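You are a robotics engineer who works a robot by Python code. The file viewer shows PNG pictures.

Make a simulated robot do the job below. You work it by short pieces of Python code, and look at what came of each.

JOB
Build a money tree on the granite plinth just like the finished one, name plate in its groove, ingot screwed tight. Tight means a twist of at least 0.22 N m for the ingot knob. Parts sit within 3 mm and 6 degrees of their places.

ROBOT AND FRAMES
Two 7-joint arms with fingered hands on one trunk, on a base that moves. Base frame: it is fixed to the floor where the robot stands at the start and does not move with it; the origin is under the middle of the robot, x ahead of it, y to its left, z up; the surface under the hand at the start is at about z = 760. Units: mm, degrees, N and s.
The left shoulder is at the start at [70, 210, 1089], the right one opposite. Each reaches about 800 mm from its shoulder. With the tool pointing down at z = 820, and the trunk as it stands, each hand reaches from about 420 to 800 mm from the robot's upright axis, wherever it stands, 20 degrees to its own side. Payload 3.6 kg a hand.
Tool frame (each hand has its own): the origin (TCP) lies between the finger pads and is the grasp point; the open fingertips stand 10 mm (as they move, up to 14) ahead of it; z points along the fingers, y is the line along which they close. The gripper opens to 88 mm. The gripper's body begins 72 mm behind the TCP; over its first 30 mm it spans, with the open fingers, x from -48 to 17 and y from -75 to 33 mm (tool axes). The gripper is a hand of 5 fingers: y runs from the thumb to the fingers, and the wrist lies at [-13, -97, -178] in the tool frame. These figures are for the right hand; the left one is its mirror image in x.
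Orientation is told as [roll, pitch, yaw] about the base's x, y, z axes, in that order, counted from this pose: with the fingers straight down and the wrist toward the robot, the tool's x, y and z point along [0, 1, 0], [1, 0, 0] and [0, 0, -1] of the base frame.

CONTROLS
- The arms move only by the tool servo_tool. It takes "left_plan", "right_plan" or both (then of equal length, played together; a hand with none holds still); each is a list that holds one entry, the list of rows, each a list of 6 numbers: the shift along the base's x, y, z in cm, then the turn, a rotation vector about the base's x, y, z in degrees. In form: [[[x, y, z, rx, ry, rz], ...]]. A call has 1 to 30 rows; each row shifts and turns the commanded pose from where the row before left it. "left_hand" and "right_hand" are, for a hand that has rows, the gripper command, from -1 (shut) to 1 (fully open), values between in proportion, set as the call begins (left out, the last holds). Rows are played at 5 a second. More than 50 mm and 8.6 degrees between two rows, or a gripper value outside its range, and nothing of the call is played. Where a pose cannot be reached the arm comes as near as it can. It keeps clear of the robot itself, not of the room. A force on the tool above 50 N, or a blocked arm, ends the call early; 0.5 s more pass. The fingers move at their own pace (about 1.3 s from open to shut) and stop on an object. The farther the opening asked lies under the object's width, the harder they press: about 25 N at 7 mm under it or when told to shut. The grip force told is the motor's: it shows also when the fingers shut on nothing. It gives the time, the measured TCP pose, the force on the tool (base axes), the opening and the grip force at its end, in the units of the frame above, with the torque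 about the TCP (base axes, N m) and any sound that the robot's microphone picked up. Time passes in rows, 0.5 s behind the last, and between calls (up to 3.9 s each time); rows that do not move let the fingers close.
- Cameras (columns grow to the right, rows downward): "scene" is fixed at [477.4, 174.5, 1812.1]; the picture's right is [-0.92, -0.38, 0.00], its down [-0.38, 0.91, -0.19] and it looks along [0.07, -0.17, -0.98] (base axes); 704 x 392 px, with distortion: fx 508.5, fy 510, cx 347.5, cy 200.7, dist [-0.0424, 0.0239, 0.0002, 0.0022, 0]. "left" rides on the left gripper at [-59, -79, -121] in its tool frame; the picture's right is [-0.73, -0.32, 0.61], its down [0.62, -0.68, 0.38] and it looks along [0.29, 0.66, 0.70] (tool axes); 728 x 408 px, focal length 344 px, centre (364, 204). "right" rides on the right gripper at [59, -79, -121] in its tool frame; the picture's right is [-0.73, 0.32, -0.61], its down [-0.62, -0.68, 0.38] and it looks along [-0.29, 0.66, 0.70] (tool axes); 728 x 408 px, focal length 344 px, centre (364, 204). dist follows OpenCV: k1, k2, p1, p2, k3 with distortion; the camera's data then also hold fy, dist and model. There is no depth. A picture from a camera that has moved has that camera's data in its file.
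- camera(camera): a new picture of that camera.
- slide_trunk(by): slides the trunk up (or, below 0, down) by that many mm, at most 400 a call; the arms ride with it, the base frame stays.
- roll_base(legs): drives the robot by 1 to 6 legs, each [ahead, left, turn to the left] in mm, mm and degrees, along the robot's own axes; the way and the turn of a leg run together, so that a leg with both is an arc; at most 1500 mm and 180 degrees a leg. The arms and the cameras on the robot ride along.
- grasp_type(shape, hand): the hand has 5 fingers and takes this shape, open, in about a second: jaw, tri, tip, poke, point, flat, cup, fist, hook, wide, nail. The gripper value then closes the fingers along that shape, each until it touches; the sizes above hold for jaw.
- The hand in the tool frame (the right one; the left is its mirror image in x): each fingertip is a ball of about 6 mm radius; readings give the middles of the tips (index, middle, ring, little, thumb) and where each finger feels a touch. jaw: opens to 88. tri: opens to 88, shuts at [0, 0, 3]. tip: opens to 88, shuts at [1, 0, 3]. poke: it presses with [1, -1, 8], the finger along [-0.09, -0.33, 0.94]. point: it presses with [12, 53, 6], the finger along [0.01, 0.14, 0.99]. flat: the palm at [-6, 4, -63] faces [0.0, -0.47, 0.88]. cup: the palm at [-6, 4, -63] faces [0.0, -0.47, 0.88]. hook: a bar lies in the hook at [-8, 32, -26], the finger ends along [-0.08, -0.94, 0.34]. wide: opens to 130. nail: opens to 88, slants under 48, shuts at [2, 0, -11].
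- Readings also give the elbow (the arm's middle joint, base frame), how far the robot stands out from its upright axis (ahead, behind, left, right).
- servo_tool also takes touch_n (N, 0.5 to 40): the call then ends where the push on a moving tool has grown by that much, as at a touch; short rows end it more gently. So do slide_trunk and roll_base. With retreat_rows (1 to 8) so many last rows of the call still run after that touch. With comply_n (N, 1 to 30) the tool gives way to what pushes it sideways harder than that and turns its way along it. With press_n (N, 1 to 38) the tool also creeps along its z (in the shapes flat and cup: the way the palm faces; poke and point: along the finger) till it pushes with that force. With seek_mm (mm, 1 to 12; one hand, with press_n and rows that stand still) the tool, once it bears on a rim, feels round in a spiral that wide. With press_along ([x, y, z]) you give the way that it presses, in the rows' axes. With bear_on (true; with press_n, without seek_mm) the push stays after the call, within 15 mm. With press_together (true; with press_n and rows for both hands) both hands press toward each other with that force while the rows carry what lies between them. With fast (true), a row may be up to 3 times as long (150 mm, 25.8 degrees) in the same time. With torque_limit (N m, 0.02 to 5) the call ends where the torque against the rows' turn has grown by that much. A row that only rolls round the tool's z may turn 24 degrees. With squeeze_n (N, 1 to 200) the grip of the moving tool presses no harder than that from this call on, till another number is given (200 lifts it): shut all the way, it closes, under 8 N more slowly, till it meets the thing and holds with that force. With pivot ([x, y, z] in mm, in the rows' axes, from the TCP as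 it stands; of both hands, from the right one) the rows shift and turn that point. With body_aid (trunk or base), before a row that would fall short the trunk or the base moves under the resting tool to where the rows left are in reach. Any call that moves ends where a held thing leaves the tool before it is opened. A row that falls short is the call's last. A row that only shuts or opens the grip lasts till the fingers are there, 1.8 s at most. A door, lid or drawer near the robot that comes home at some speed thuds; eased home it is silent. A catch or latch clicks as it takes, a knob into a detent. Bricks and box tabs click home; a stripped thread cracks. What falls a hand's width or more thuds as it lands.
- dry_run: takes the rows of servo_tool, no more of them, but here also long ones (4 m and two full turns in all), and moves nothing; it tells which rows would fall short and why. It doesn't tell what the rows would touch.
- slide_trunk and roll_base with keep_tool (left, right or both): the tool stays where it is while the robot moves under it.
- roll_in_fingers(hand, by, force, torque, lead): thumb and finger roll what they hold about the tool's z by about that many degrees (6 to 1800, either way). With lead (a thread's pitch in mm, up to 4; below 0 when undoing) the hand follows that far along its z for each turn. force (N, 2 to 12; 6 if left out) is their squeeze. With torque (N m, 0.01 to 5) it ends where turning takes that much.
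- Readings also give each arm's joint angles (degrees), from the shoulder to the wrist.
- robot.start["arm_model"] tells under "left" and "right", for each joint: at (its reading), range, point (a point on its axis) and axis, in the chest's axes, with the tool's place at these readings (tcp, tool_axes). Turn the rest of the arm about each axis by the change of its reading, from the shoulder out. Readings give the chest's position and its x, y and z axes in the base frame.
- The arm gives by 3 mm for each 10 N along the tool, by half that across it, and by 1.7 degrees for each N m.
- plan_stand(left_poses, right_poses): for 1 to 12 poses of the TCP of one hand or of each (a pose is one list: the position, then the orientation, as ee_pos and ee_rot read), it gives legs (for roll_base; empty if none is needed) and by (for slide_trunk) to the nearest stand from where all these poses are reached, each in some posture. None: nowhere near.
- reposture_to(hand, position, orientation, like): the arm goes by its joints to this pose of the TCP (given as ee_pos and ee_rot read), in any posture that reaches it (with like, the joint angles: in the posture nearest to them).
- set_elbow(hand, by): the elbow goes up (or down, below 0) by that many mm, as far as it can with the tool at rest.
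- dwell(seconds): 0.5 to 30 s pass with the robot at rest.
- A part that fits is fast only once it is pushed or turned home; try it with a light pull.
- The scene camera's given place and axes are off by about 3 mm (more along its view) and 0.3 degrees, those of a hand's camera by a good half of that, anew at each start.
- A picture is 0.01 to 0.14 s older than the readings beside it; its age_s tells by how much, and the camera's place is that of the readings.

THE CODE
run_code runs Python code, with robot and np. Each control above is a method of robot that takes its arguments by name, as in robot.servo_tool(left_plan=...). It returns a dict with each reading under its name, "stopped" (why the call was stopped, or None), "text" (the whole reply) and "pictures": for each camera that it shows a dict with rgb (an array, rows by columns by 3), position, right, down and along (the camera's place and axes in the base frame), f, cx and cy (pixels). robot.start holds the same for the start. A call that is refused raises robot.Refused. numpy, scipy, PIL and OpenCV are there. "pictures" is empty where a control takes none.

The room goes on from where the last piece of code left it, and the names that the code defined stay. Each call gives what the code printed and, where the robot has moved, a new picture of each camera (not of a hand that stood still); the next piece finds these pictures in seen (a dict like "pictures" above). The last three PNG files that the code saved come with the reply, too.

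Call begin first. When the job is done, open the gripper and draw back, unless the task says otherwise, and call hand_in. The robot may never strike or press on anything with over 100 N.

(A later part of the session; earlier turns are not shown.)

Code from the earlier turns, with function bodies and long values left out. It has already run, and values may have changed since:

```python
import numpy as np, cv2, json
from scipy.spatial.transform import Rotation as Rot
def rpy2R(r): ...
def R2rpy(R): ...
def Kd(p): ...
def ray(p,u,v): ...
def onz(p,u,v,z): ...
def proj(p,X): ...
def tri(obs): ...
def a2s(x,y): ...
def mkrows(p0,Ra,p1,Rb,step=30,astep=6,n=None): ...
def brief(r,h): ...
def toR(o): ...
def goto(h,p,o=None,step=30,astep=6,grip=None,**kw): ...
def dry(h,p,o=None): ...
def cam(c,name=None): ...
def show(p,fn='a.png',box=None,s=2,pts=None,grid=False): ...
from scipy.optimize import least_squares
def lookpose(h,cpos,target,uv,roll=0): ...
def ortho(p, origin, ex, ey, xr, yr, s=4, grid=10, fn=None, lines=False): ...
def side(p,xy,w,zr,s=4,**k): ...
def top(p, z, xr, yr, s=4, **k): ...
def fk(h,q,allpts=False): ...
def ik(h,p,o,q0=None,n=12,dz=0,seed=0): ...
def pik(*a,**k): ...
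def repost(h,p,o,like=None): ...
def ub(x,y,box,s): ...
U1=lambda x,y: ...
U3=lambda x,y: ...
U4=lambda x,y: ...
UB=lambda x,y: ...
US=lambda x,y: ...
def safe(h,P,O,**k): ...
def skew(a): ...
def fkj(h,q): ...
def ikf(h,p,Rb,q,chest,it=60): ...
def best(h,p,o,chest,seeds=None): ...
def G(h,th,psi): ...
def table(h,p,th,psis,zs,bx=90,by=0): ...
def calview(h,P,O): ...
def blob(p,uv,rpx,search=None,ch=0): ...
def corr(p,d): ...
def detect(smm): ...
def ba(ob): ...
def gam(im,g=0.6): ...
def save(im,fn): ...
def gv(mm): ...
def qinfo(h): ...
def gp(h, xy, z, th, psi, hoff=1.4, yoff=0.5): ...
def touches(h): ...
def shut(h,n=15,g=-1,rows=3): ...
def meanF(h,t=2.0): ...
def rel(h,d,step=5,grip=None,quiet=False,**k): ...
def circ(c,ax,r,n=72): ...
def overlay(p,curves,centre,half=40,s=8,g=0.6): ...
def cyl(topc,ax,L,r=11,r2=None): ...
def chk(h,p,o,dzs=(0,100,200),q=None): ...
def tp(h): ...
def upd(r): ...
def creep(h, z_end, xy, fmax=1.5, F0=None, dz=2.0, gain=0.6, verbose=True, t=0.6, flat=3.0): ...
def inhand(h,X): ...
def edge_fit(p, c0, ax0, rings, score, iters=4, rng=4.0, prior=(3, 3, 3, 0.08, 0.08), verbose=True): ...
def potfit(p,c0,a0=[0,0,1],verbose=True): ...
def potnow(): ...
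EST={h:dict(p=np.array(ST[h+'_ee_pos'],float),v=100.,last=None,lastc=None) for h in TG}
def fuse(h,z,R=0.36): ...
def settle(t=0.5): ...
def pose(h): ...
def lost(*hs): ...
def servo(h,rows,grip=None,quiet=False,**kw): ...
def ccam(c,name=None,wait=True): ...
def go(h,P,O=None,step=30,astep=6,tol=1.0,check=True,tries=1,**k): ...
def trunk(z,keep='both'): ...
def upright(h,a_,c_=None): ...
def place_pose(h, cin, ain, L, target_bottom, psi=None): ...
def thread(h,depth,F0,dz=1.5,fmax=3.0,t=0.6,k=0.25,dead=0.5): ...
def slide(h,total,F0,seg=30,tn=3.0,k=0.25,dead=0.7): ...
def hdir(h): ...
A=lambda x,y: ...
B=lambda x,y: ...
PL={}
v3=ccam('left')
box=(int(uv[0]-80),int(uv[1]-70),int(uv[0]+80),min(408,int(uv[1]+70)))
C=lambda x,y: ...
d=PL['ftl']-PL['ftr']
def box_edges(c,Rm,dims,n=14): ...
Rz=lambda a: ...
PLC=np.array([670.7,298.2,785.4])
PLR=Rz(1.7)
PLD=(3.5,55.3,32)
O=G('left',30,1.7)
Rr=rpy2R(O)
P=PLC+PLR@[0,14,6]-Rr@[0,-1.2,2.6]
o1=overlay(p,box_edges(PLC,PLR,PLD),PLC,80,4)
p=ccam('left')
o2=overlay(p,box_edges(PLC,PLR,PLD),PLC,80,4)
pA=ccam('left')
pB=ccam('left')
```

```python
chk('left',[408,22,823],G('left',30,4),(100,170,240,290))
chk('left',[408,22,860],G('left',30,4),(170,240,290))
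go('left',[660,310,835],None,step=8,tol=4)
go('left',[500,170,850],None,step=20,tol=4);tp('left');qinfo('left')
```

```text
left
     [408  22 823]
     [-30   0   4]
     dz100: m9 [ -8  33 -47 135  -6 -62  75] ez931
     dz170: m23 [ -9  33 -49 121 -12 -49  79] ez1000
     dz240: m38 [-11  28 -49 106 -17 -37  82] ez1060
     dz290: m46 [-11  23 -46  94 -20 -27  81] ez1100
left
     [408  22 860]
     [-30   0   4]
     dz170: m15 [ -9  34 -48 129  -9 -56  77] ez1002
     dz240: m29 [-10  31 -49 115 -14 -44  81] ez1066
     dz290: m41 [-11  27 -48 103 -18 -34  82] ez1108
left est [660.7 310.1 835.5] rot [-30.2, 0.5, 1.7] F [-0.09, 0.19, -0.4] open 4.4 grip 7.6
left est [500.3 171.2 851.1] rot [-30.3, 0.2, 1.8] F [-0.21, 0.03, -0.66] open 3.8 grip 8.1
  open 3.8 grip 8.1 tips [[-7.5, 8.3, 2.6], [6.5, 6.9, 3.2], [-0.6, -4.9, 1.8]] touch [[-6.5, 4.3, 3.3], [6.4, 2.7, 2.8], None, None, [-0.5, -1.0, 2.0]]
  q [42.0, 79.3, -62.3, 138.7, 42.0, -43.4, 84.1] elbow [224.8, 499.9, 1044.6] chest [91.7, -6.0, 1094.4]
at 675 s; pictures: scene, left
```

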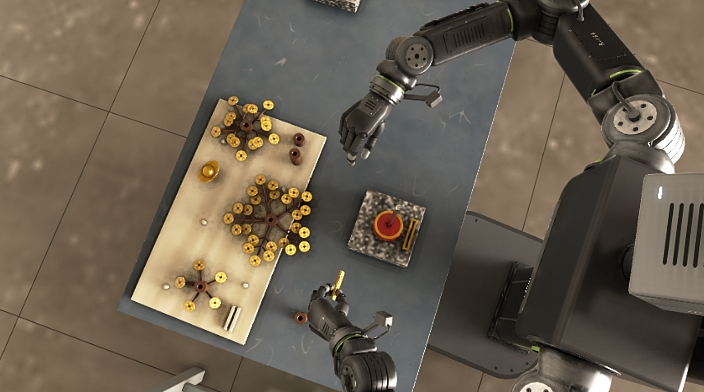

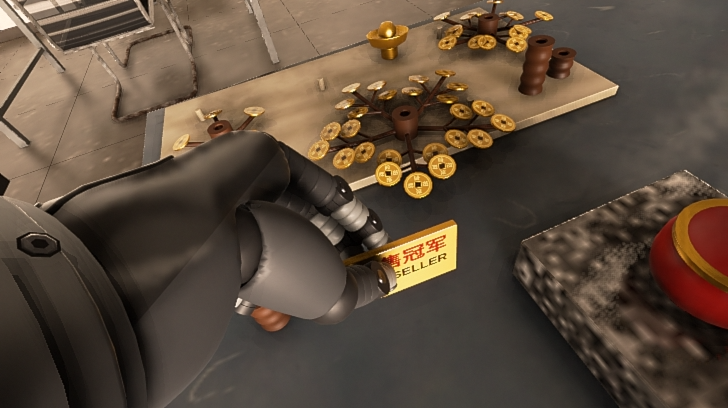

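```python
trunk(1310);qinfo('left');qinfo('right');tp('left')
Pv,Ov=lookpose('right',np.array([400,-215,935.]),[407,8,812],(190,210),20);print(Pv,Ov)
chk('right',Pv,Ov,(0,))
go('right',[520,-110,885],Ov,tol=5);go('right',Pv,Ov,tol=4);qinfo('right')
go('left',[407,120,848],G('left',30,4),step=15,tol=3);qinfo('left')
go('left',[407,24,845],G('left',30,4),step=10,tol=2,touch_n=3);qinfo('left');tp('left')
pl=ccam('left');pr=ccam('right')
show(pl,'a.png',(330,190,490,340),7,grid=10)
uv=proj(pr,[407,8,822]);bx=(int(uv[0]-70),int(uv[1]-70),int(uv[0]+70),int(uv[1]+70));print(bx);save(gam(show(pr,'b.png',bx,8,grid=10),0.7),'b.png')
```

```text
trunk [92.3, -7.1, 1315.1] None
  q [18.3, 59.3, -66.2, 107.4, 5.7, -23.2, 93.7] elbow [227.4, 454.2, 1144.6] chest [92.4, -7.1, 1314.9]
  q [26.8, 36.3, -52.5, 77.3, 130.7, -45.3, -82.6] elbow [293.9, -379.3, 1087.2] chest [92.4, -7.1, 1314.9]
  open 3.1 grip 7.9 tips [[-8.6, 8.1, 4.1], [6.5, 6.9, 3.2], [-0.6, -4.9, 1.8]] touch [[-8.0, 3.9, 3.3], [7.1, 3.3, 1.6], None, None, [-0.3, -0.7, 1.6]]
[474.73 -99.27 863.19] [ 20.   -31.27  63.69]
right
     [474.73 -99.27 863.19]
     [ 20.   -31.27  63.69]
     dz0: m25 [  4  32 -29  85 108 -56 -77] ez1051
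right est [ 519.4 -109.2  885.5] rot [20.1, -31.4, 63.8] F [0.23, -0.35, 0.07] open 25.1 grip 0.1
right est [473.8 -98.8 863.6] rot [20.2, -31.3, 63.7] F [0.07, 0.02, -0.08] open 25.1 grip 0.2
  q [15.9, 43.7, -52.6, 86.1, 130.3, -42.3, -86.9] elbow [239.5, -412.3, 1088.0] chest [91.9, -7.3, 1315.1]
left est [408.1 119.9 849.5] rot [-30.1, 0.0, 3.7] F [-0.27, 0.08, -0.45] open 3.7 grip 8.1
  q [-0.8, 55.8, -59.6, 120.2, -16.0, -36.3, 103.5] elbow [169.1, 440.8, 1121.0] chest [90.5, -7.1, 1314.3]
left est [405.9  23.4 845.3] rot [-29.6, 0.3, 4.5] F [0.09, 0.3, -0.48] open 3.1 grip 7.7
  q [1.9, 38.7, -64.2, 117.3, -17.7, -49.2, 96.8] elbow [178.8, 373.8, 1059.0] chest [91.7, -8.4, 1313.7]
  open 3.1 grip 7.7 tips [[-7.1, 7.1, 3.1], [8.3, 6.9, 2.7], [-0.7, -5.2, 1.5]] touch [[-7.3, 3.1, 3.0], [8.0, 2.4, 3.1], None, None, [-0.3, -1.3, 2.1]]
(120, 128, 260, 268)
at 691 s; pictures: scene, right, left, a.png, b.png
```

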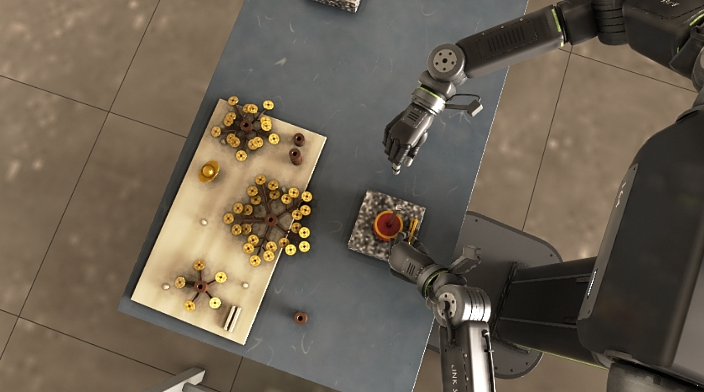

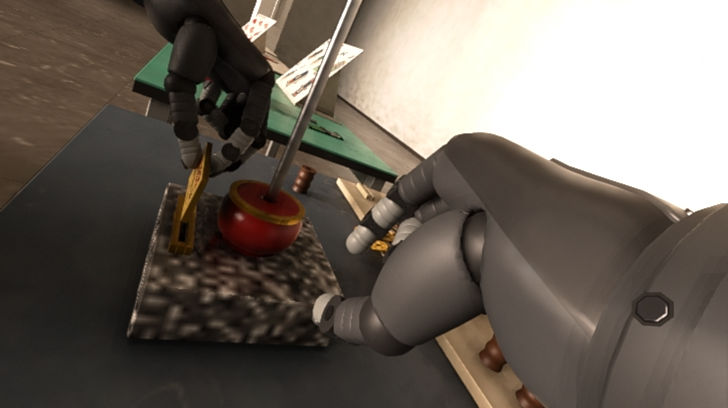

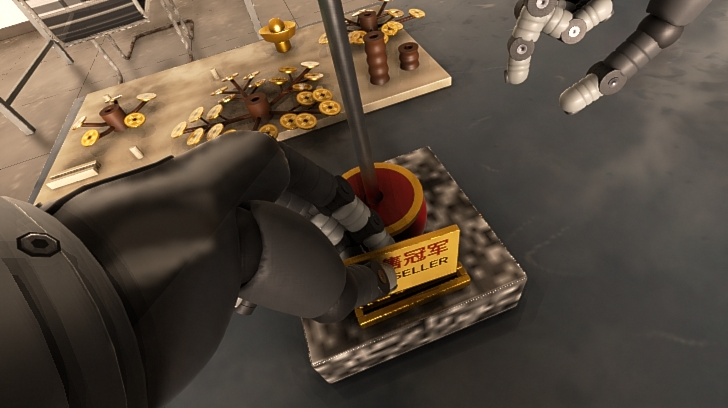

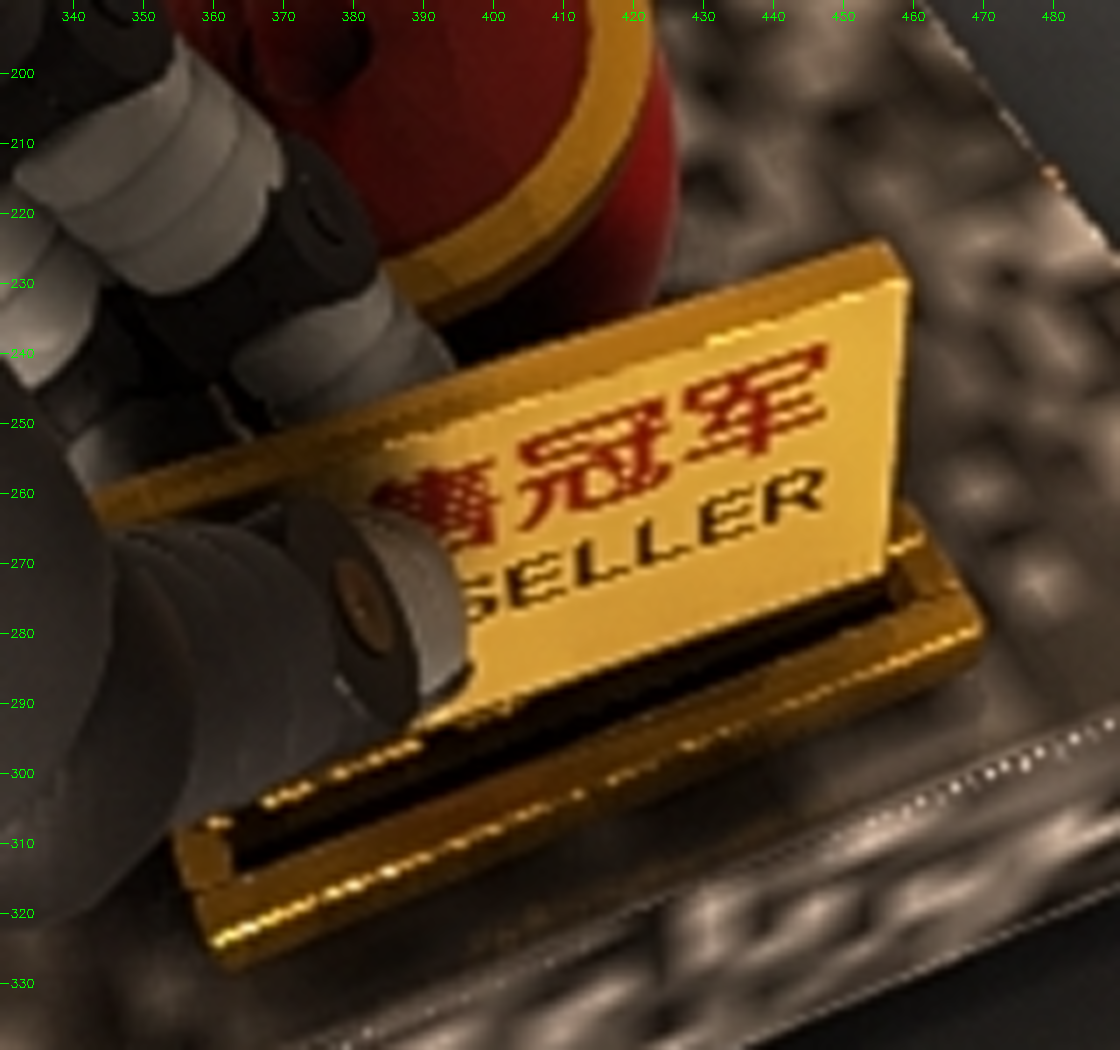

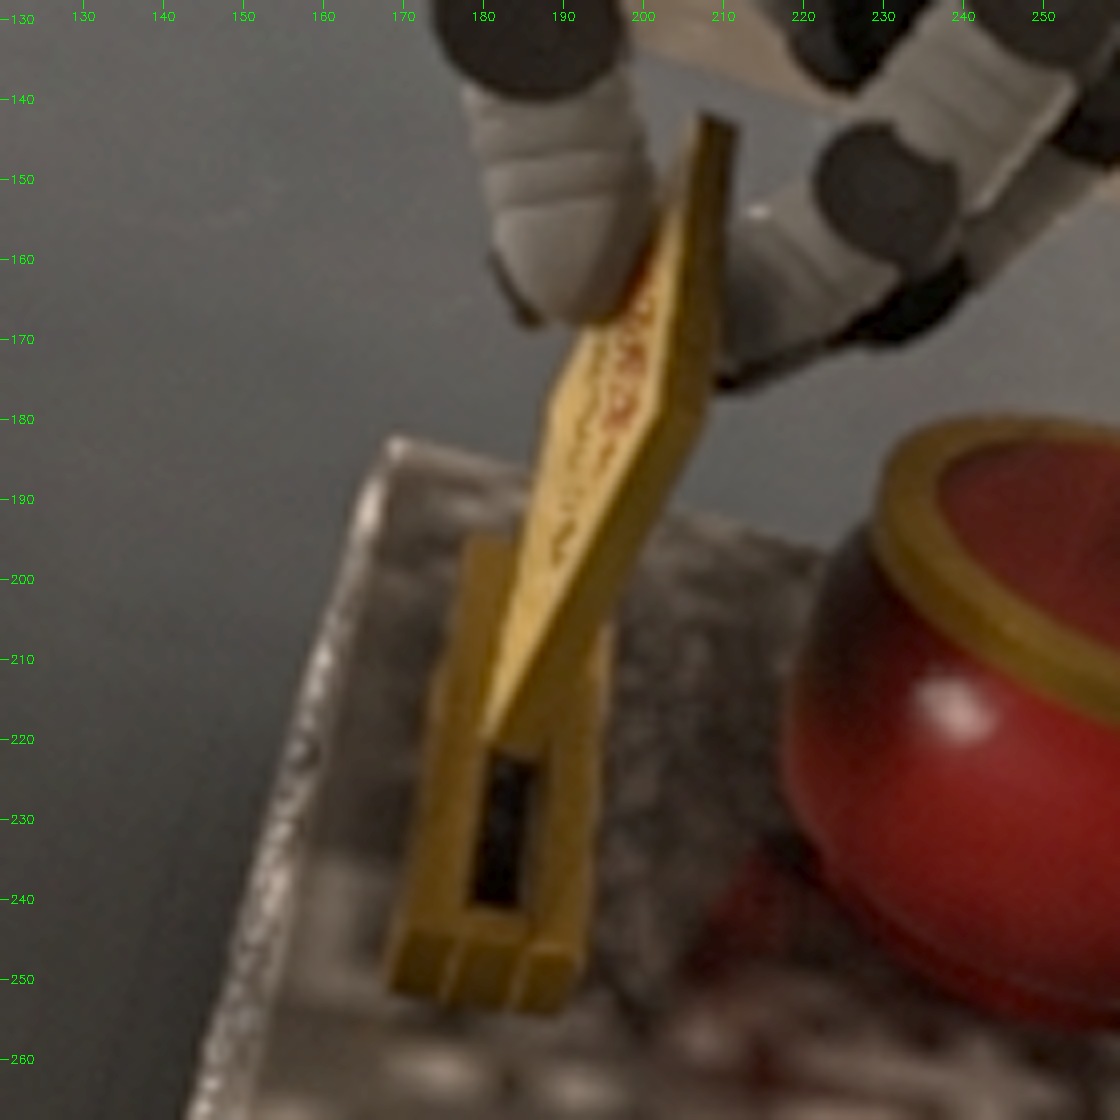

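```python
def fitpose(obs,c0,R0_,dims0=None,dsig=0.3,flat=False):
    # obs: (pic,u,v, sign vector) ; corner = c+R@(sign*dims/2)
    def f(x):
        Rm=cv2.Rodrigues(np.radians(x[3:6]))[0]@R0_;D=np.array(dims0)+x[6:9]
        return np.r_[np.concatenate([proj(p,c0+x[:3]+Rm@(np.array(sg)*D/2))-[u,v] for p,u,v,sg in obs])/0.4,x[6:9]/dsig,x[3:5]*(50 if flat else 0.01)]
    s=least_squares(f,np.zeros(9),loss='soft_l1');x=s.x;Rm=cv2.Rodrigues(np.radians(x[3:6]))[0]@R0_
    print('c',c0+x[:3],'rpy',Rot.from_matrix(Rm).as_euler('xyz',degrees=True),'dims',np.array(dims0)+x[6:9],'res px',np.abs(s.fun[:-5]*.4).max().round(2))
    return c0+x[:3],Rm,np.array(dims0)+x[6:9]
L=lambda x,y,sg:(pl,)+ub(x,y,(330,190),7)+(sg,);Rg=lambda x,y,sg:(pr,)+ub(x,y,bx[:2],8)+(sg,)
pc,pR,pD=fitpose([L(907,281,(-1,-1,1)),L(883,238,(1,-1,1)),L(885,573,(-1,-1,-1)),Rg(700,113,(-1,1,1)),Rg(740,124,(1,1,1)),Rg(661,408,(-1,-1,1)),Rg(707,420,(1,-1,1)),Rg(485,742,(-1,-1,-1)),Rg(533,757,(1,-1,-1)),Rg(552,402,(-1,1,-1))],np.array([407,10,838.]),Rz(4),PLD)
kx,ky=12.6/4.3,63.6/56.4
gc,gR,gD=fitpose([L(235,872,(-1,1,0)),L(228,828,(1,1,0)),L(918,600,(-1,-1,0)),L(982,622,(-kx,-ky,0)),L(213,946,(-kx,ky,0)),Rg(468,905,(-1,-1,0)),Rg(520,912,(1,-1,0)),Rg(397,928,(-kx,-ky,0)),Rg(583,950,(kx,-ky,0)),Rg(468,540,(-kx,ky,0))],np.array([407.2,7.6,806]),Rz(4.1),(4.3,56.4,1),0.1,True)
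print('bottom centre',pc-pR[:,2]*16)
save(np.hstack([overlay(q_,box_edges(pc,pR,pD)+box_edges(gc,gR,(4.3,56.4,0.01)),(pc+gc)/2,70,5) for q_ in (pl,pr)]),'a.png')
```

```text
c [407.21   9.96 835.71] rpy [3.84 6.33 3.33] dims [ 3.43 55.18 31.66] res px 0.89
c [407.41   7.26 807.21] rpy [-0.   -0.    4.29] dims [ 4.16 56.29  1.  ] res px 1.29
bottom centre [405.39  10.93 819.85]
at 691 s; pictures: a.png
```

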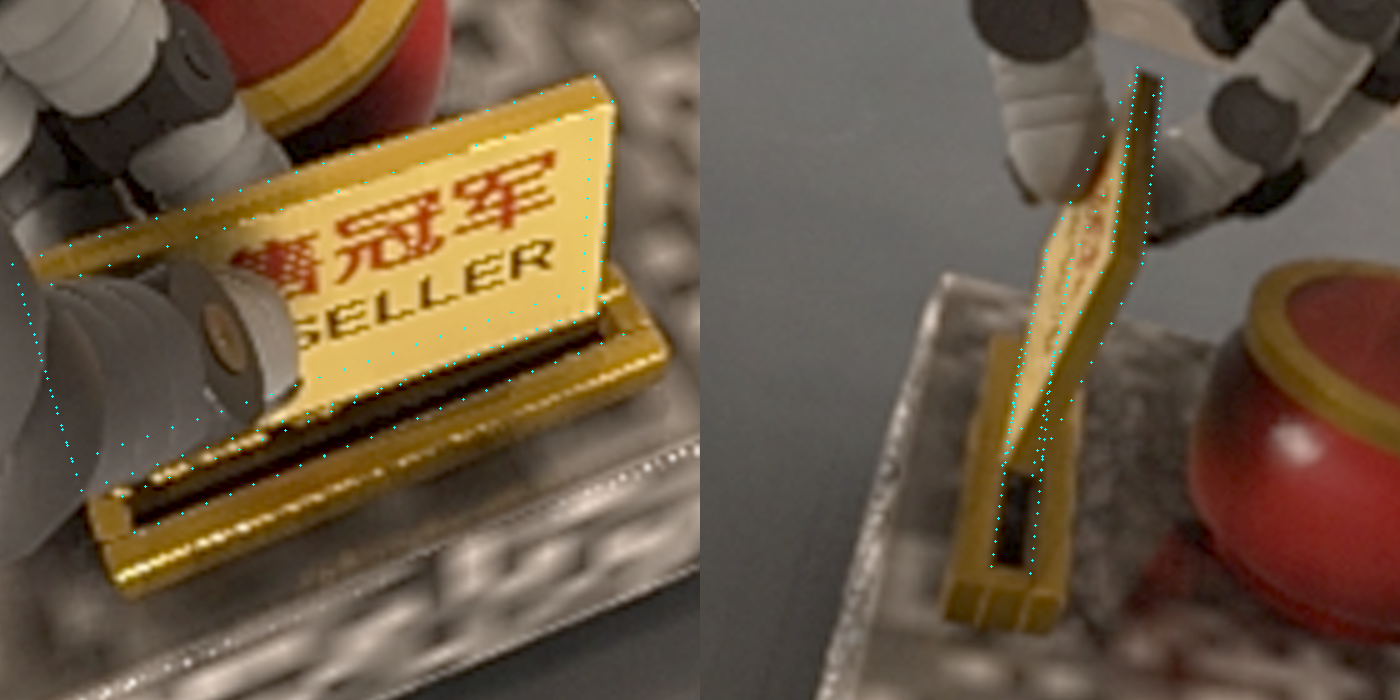

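```python
def move_held(h,c,Rm,c2,R2,step=3,astep=2,**k):
    p0,Ra=pose(h);D=R2@Rm.T;return goto(h,np.array(c2)+D@(p0-c),D@Ra,step,astep,quiet=True,**k)
R2=gR@Rot.from_euler('x',1.5,degrees=True).as_matrix();c2=gc+[0,0,3.2]+R2[:,2]*16
r=move_held('left',pc,pR,c2,R2,touch_n=2.5);print(r['stopped'])
pl=ccam('left');pr=ccam('right');qinfo('left')
show(pl,'a.png',(330,190,490,340),7,grid=10);save(gam(show(pr,'b.png',bx,8,grid=10),0.6),'b.png')
```

```text
None
  q [-4.2, 36.6, -61.3, 113.4, -32.6, -42.5, 103.6] elbow [154.2, 364.2, 1052.6] chest [91.6, -8.4, 1313.7]
at 694 s; pictures: scene, left, a.png, b.png
```

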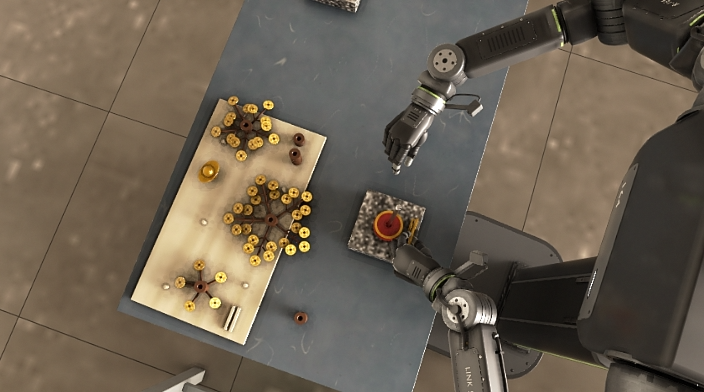

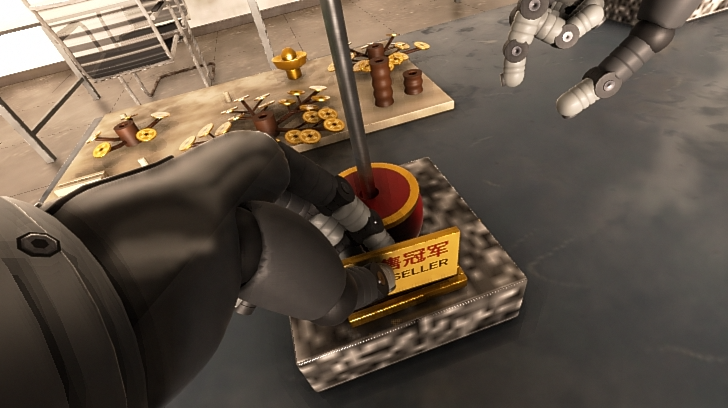

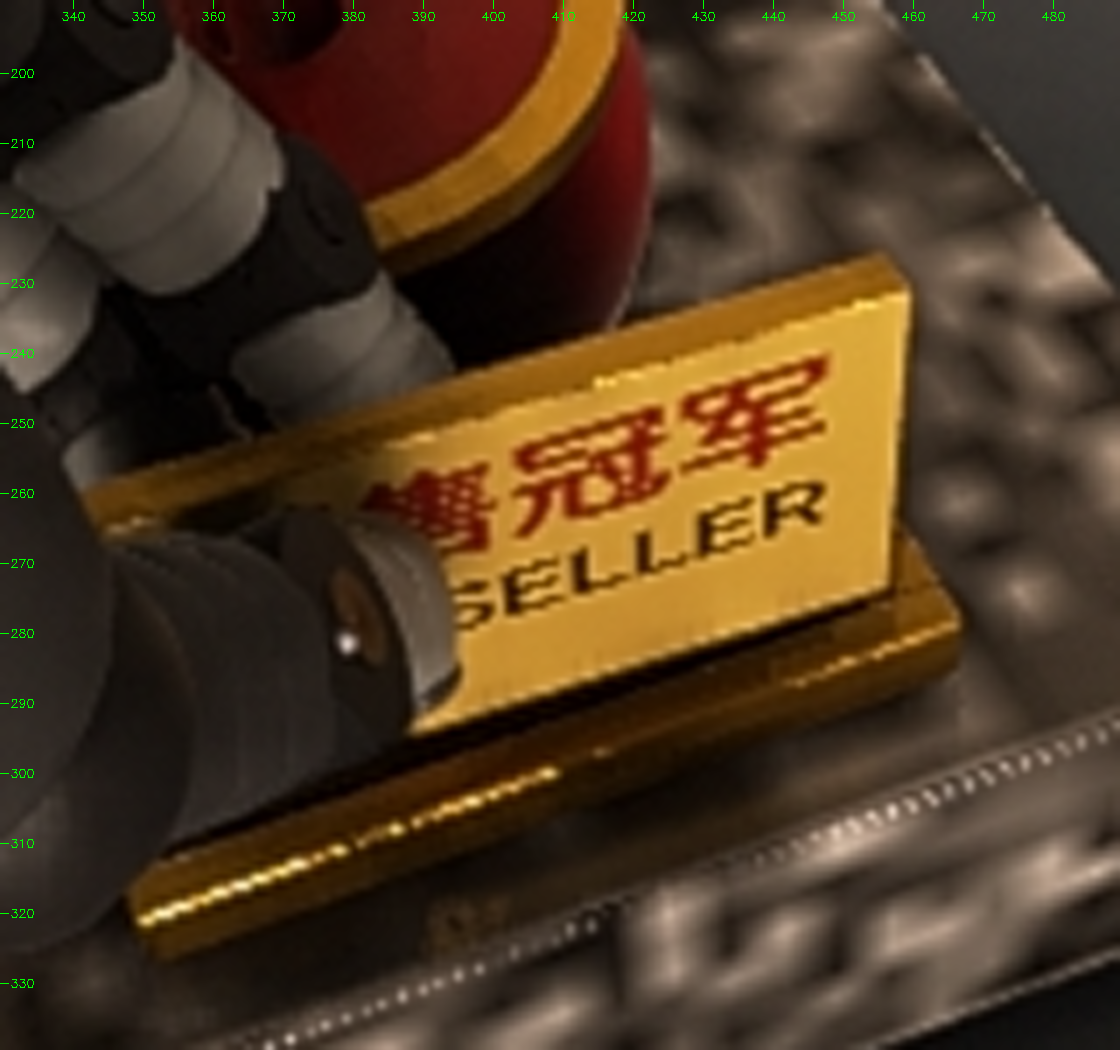

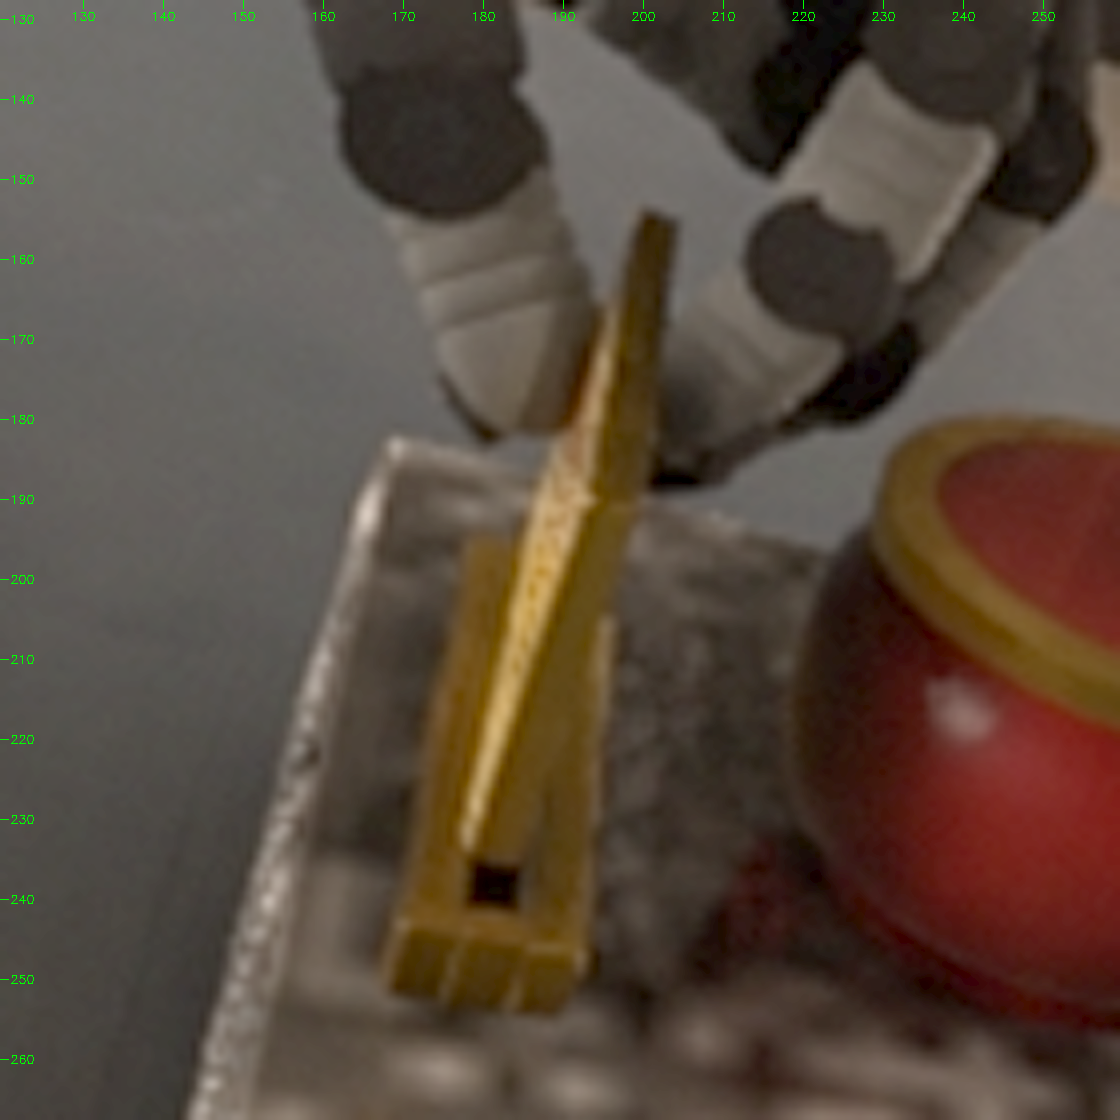

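```python
pc,pR,pD=fitpose([L(911,293,(-1,-1,1)),L(884,251,(1,-1,1)),L(890,586,(-1,-1,-1)),Rg(642,209,(-1,1,1)),Rg(679,219,(1,1,1)),Rg(594,497,(-1,-1,1)),Rg(638,505,(1,-1,1)),Rg(468,855,(-1,-1,-1)),Rg(515,868,(1,-1,-1))],c2,R2,(3.45,55.2,31.8))
gc,gR,gD=fitpose([L(958,618,(-kx,-ky,0)),L(138,924,(-kx,ky,0)),Rg(468,905,(-1,-1,0)),Rg(520,912,(1,-1,0)),Rg(397,928,(-kx,-ky,0)),Rg(583,950,(kx,-ky,0)),Rg(468,540,(-kx,ky,0))],np.array([407.2,7.6,806]),Rz(4.1),(4.2,56.3,1),0.1,True)
print('bottom centre in groove frame',gR.T@(pc-pR[:,2]*16-gc))
for s_ in (-1,1): print(gR.T@(pc-pR[:,2]*16+s_*27.6*pR[:,1]-gc))
```

```text
c [406.75   7.1  827.21] rpy [ 1.55 -0.68  1.99] dims [ 3.43 55.21 31.67] res px 1.78
c [407.25   7.24 807.11] rpy [-0.   -0.    4.37] dims [ 4.17 56.23  1.  ] res px 1.23
bottom centre in groove frame [-0.3   0.33  4.1 ]
[ -1.44 -27.24   3.36]
[ 0.83 27.89  4.85]
at 694 s; pictures: none, as the robot has not moved
```

```python
R2=gR@Rot.from_euler('x',1.0,degrees=True).as_matrix();c2=gc+[0,0,2.0]+R2[:,2]*16
r=move_held('left',pc,pR,c2,R2,touch_n=2.5,astep=1);F0=meanF('left',1);print(F0)
pr=ccam('right');o1=gam(show(pr,'b.png',(150,145,230,262),8),0.6)
r=rel('left',[0,0,-6],0.5,touch_n=1.6);print(meanF('left',1)-F0)
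pl=ccam('left');pr=ccam('right');o2=gam(show(pr,'b.png',(150,145,230,262),8),0.6);save(np.hstack([o1,o2]),'b.png')
show(pl,'a.png',(330,190,490,340),7,grid=10);
```

```text
[-0.26 -0.19 -0.51]
left pos [406.1, 20.2, 829.9] rot [-32.8, -5.6, 8.1] F [-0.3, 1.0, 0.5] T [0.03, 0.0, 0.02] open 3.9 grip 7.7 stop stopped in row 9 (left hand): the force on the tool changed by as much as was asked; the commanded pose now lies on the row's line, as far along as the tool got
[0.   1.07 0.9 ]
at 701 s; pictures: scene, left, b.png, a.png
```

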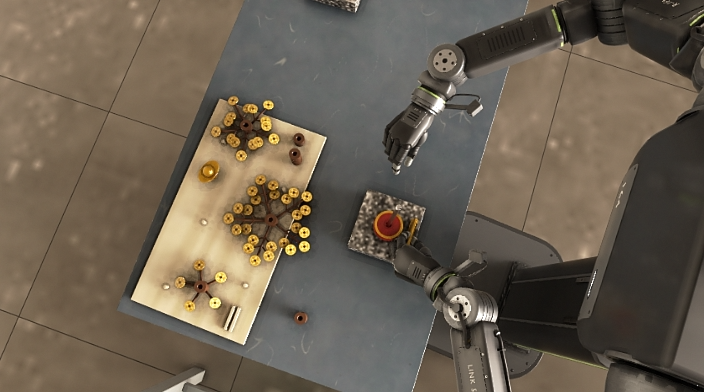

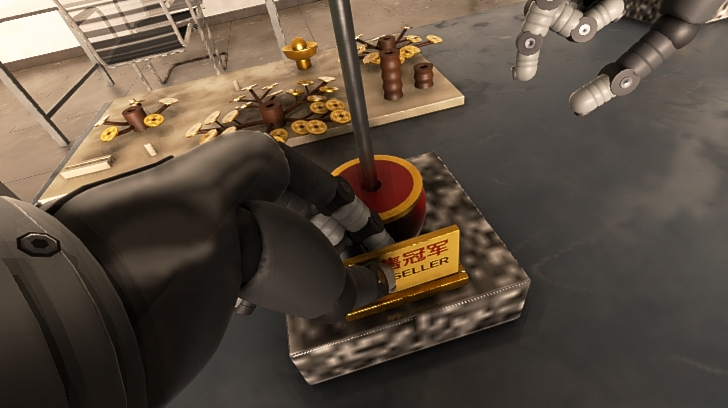

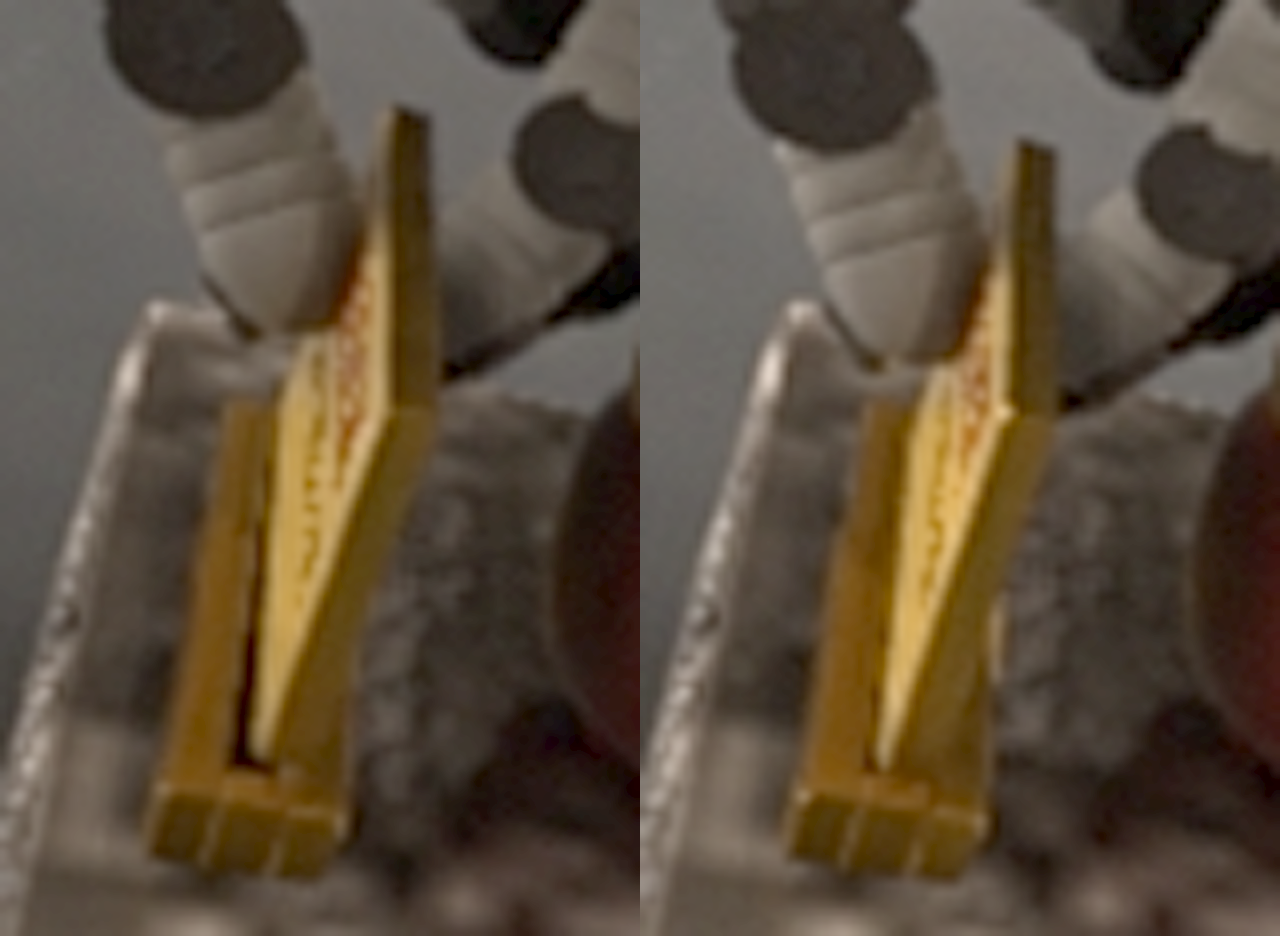

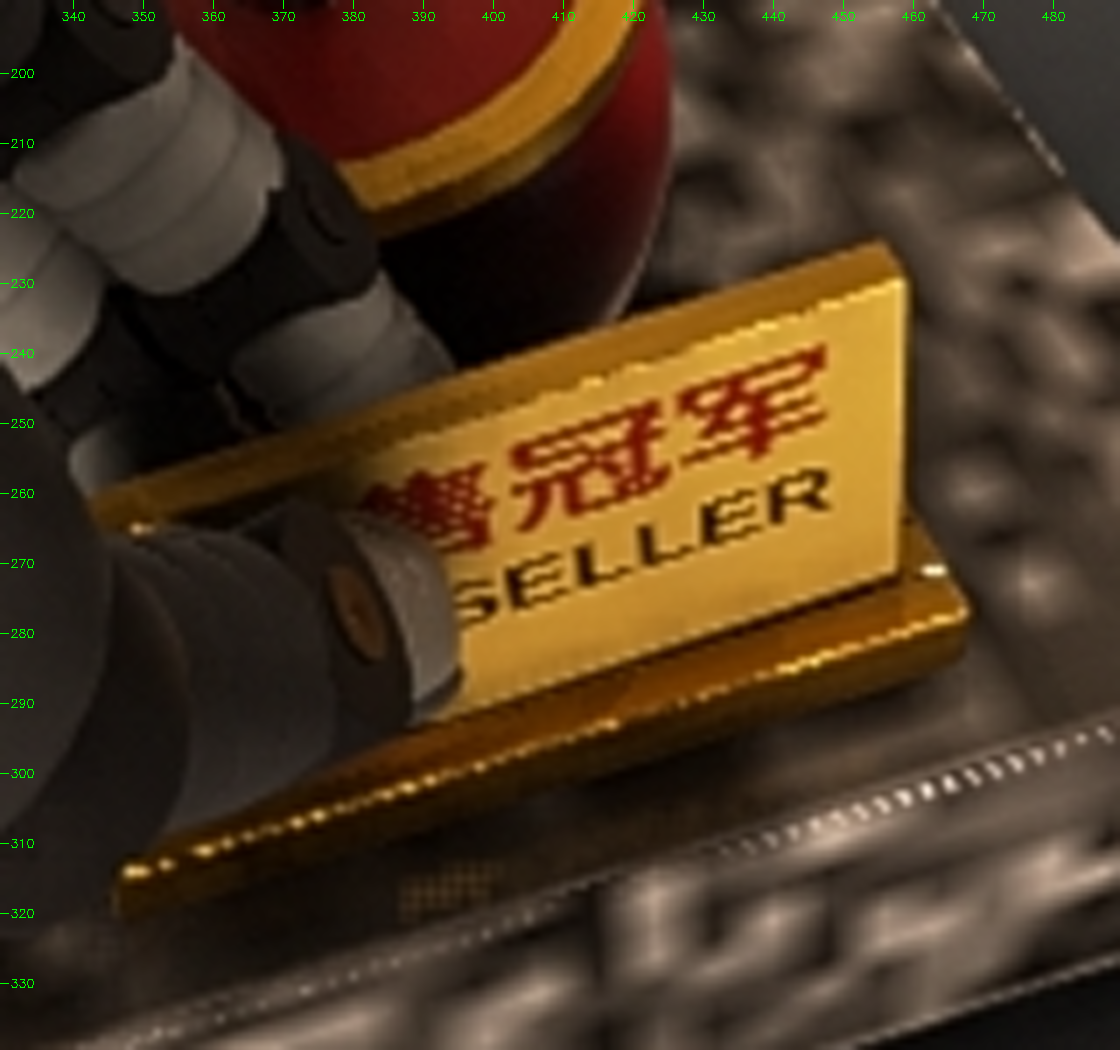

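```python
servo('left',[[-0.01,0.03,0,0,0,-0.5]]*2,quiet=True);print(meanF('left',1)-F0)
for i in range(8):
    rel('left',[0,0,-1],1,quiet=True);F=meanF('left',0.8)-F0;print(EST['left']['p'],F)
    if F[2]>2: break
pl=ccam('left');pr=ccam('right');o2=gam(show(pr,'b.png',(150,145,230,262),8),0.6);save(np.hstack([o1,o2]),'b.png')
show(pl,'a.png',(330,190,490,340),7,grid=10);
```

```text
[0.07 0.38 0.61]
[405.57  21.71 828.58] [0.67 1.33 1.26]
[405.61  21.83 827.91] [0.36 2.74 1.48]
[405.36  21.97 827.18] [0.   2.47 1.72]
[405.35  22.04 826.36] [0.58 3.09 1.94]
[405.24  22.29 825.29] [0.19 4.25 2.54]
at 710 s; pictures: scene, left, b.png, a.png
```

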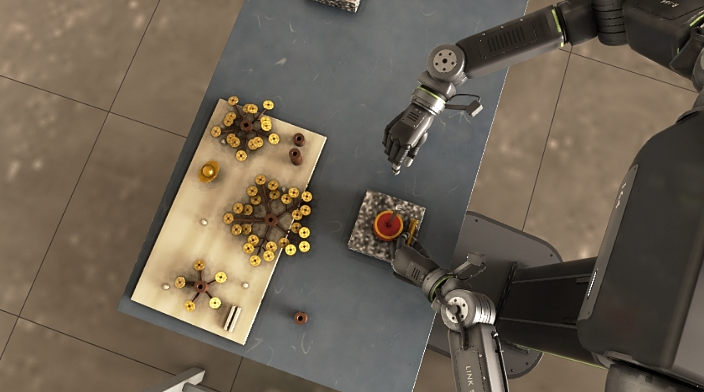

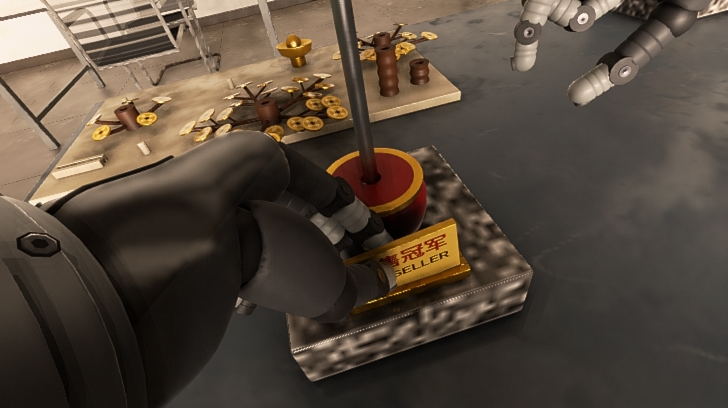

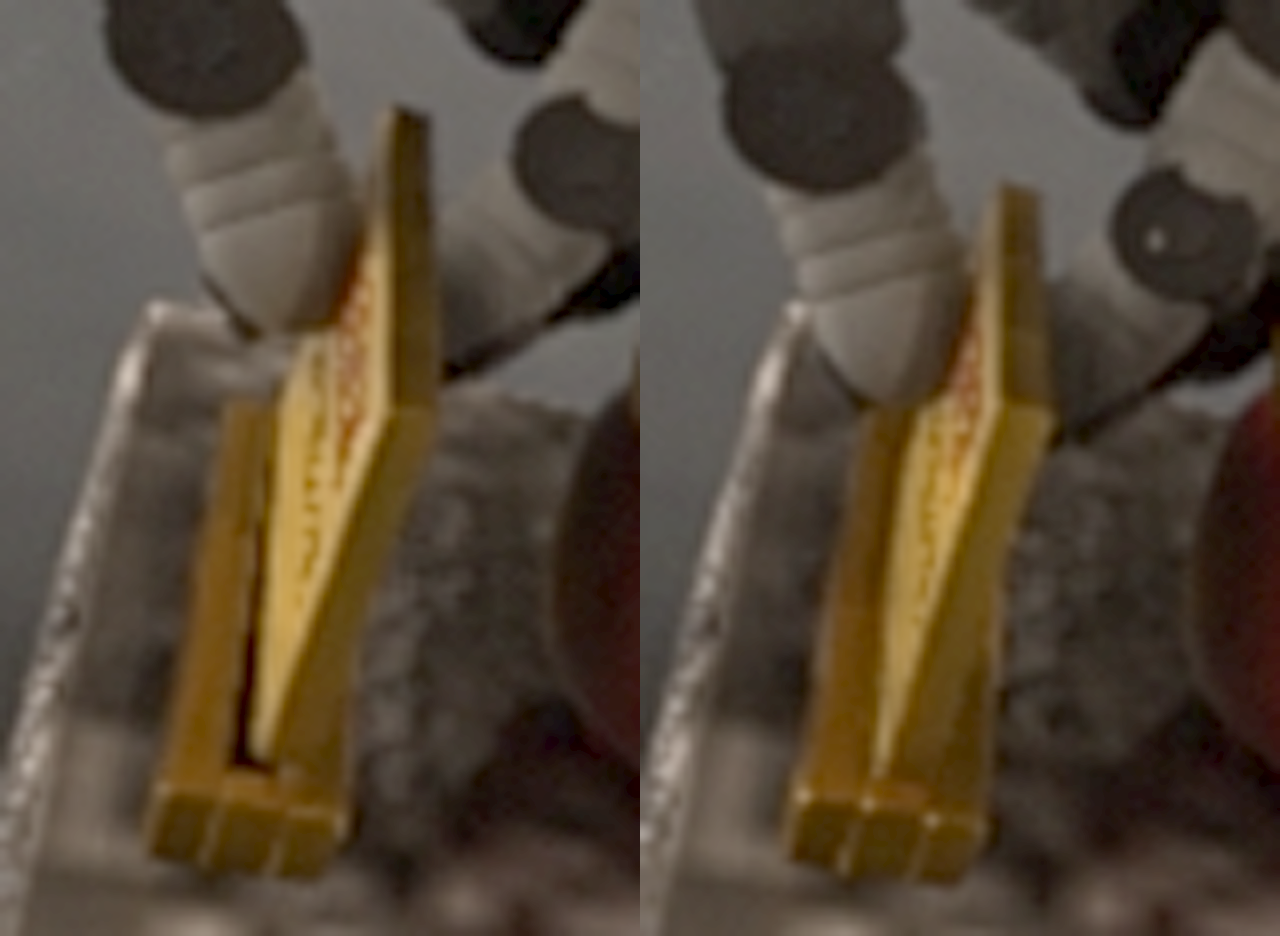

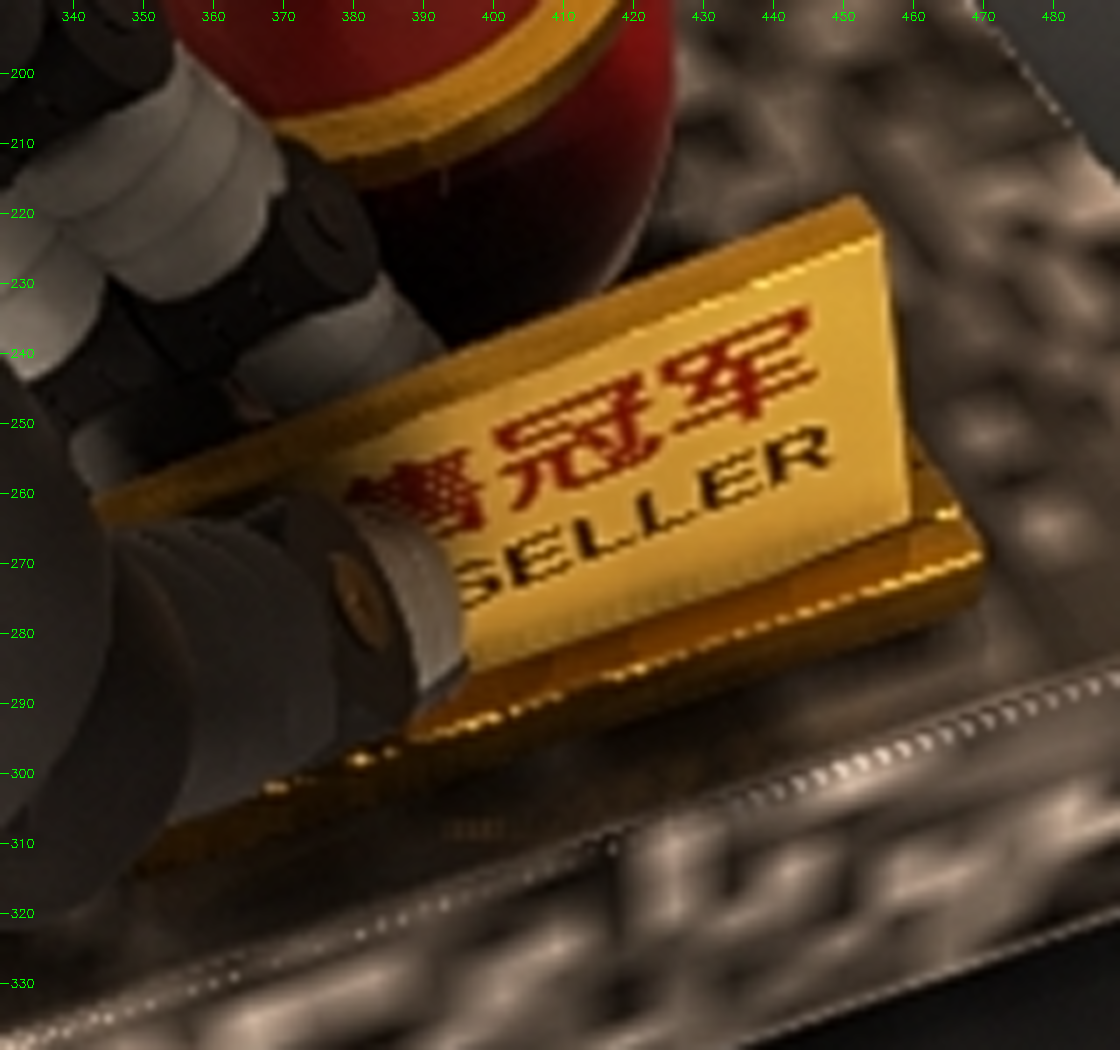

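```python
for i in range(8):
    rel('left',[0,0.6,0.15],1,quiet=True);F=meanF('left',0.8)-F0;print(EST['left']['p'],F)
    if F[1]<-0.7: break
pl=ccam('left');pr=ccam('right');o2=gam(show(pr,'b.png',(150,145,230,262),8),0.6);save(np.hstack([o1,o2]),'b.png')
show(pl,'a.png',(330,190,490,340),7,grid=10);
```

```text
[405.15  23.1  825.47] [0.19 2.92 1.84]
[405.18  23.72 825.54] [-0.14  1.78  1.51]
[405.37  24.21 825.57] [ 0.04 -0.97  0.32]
at 715 s; pictures: scene, b.png, a.png
```

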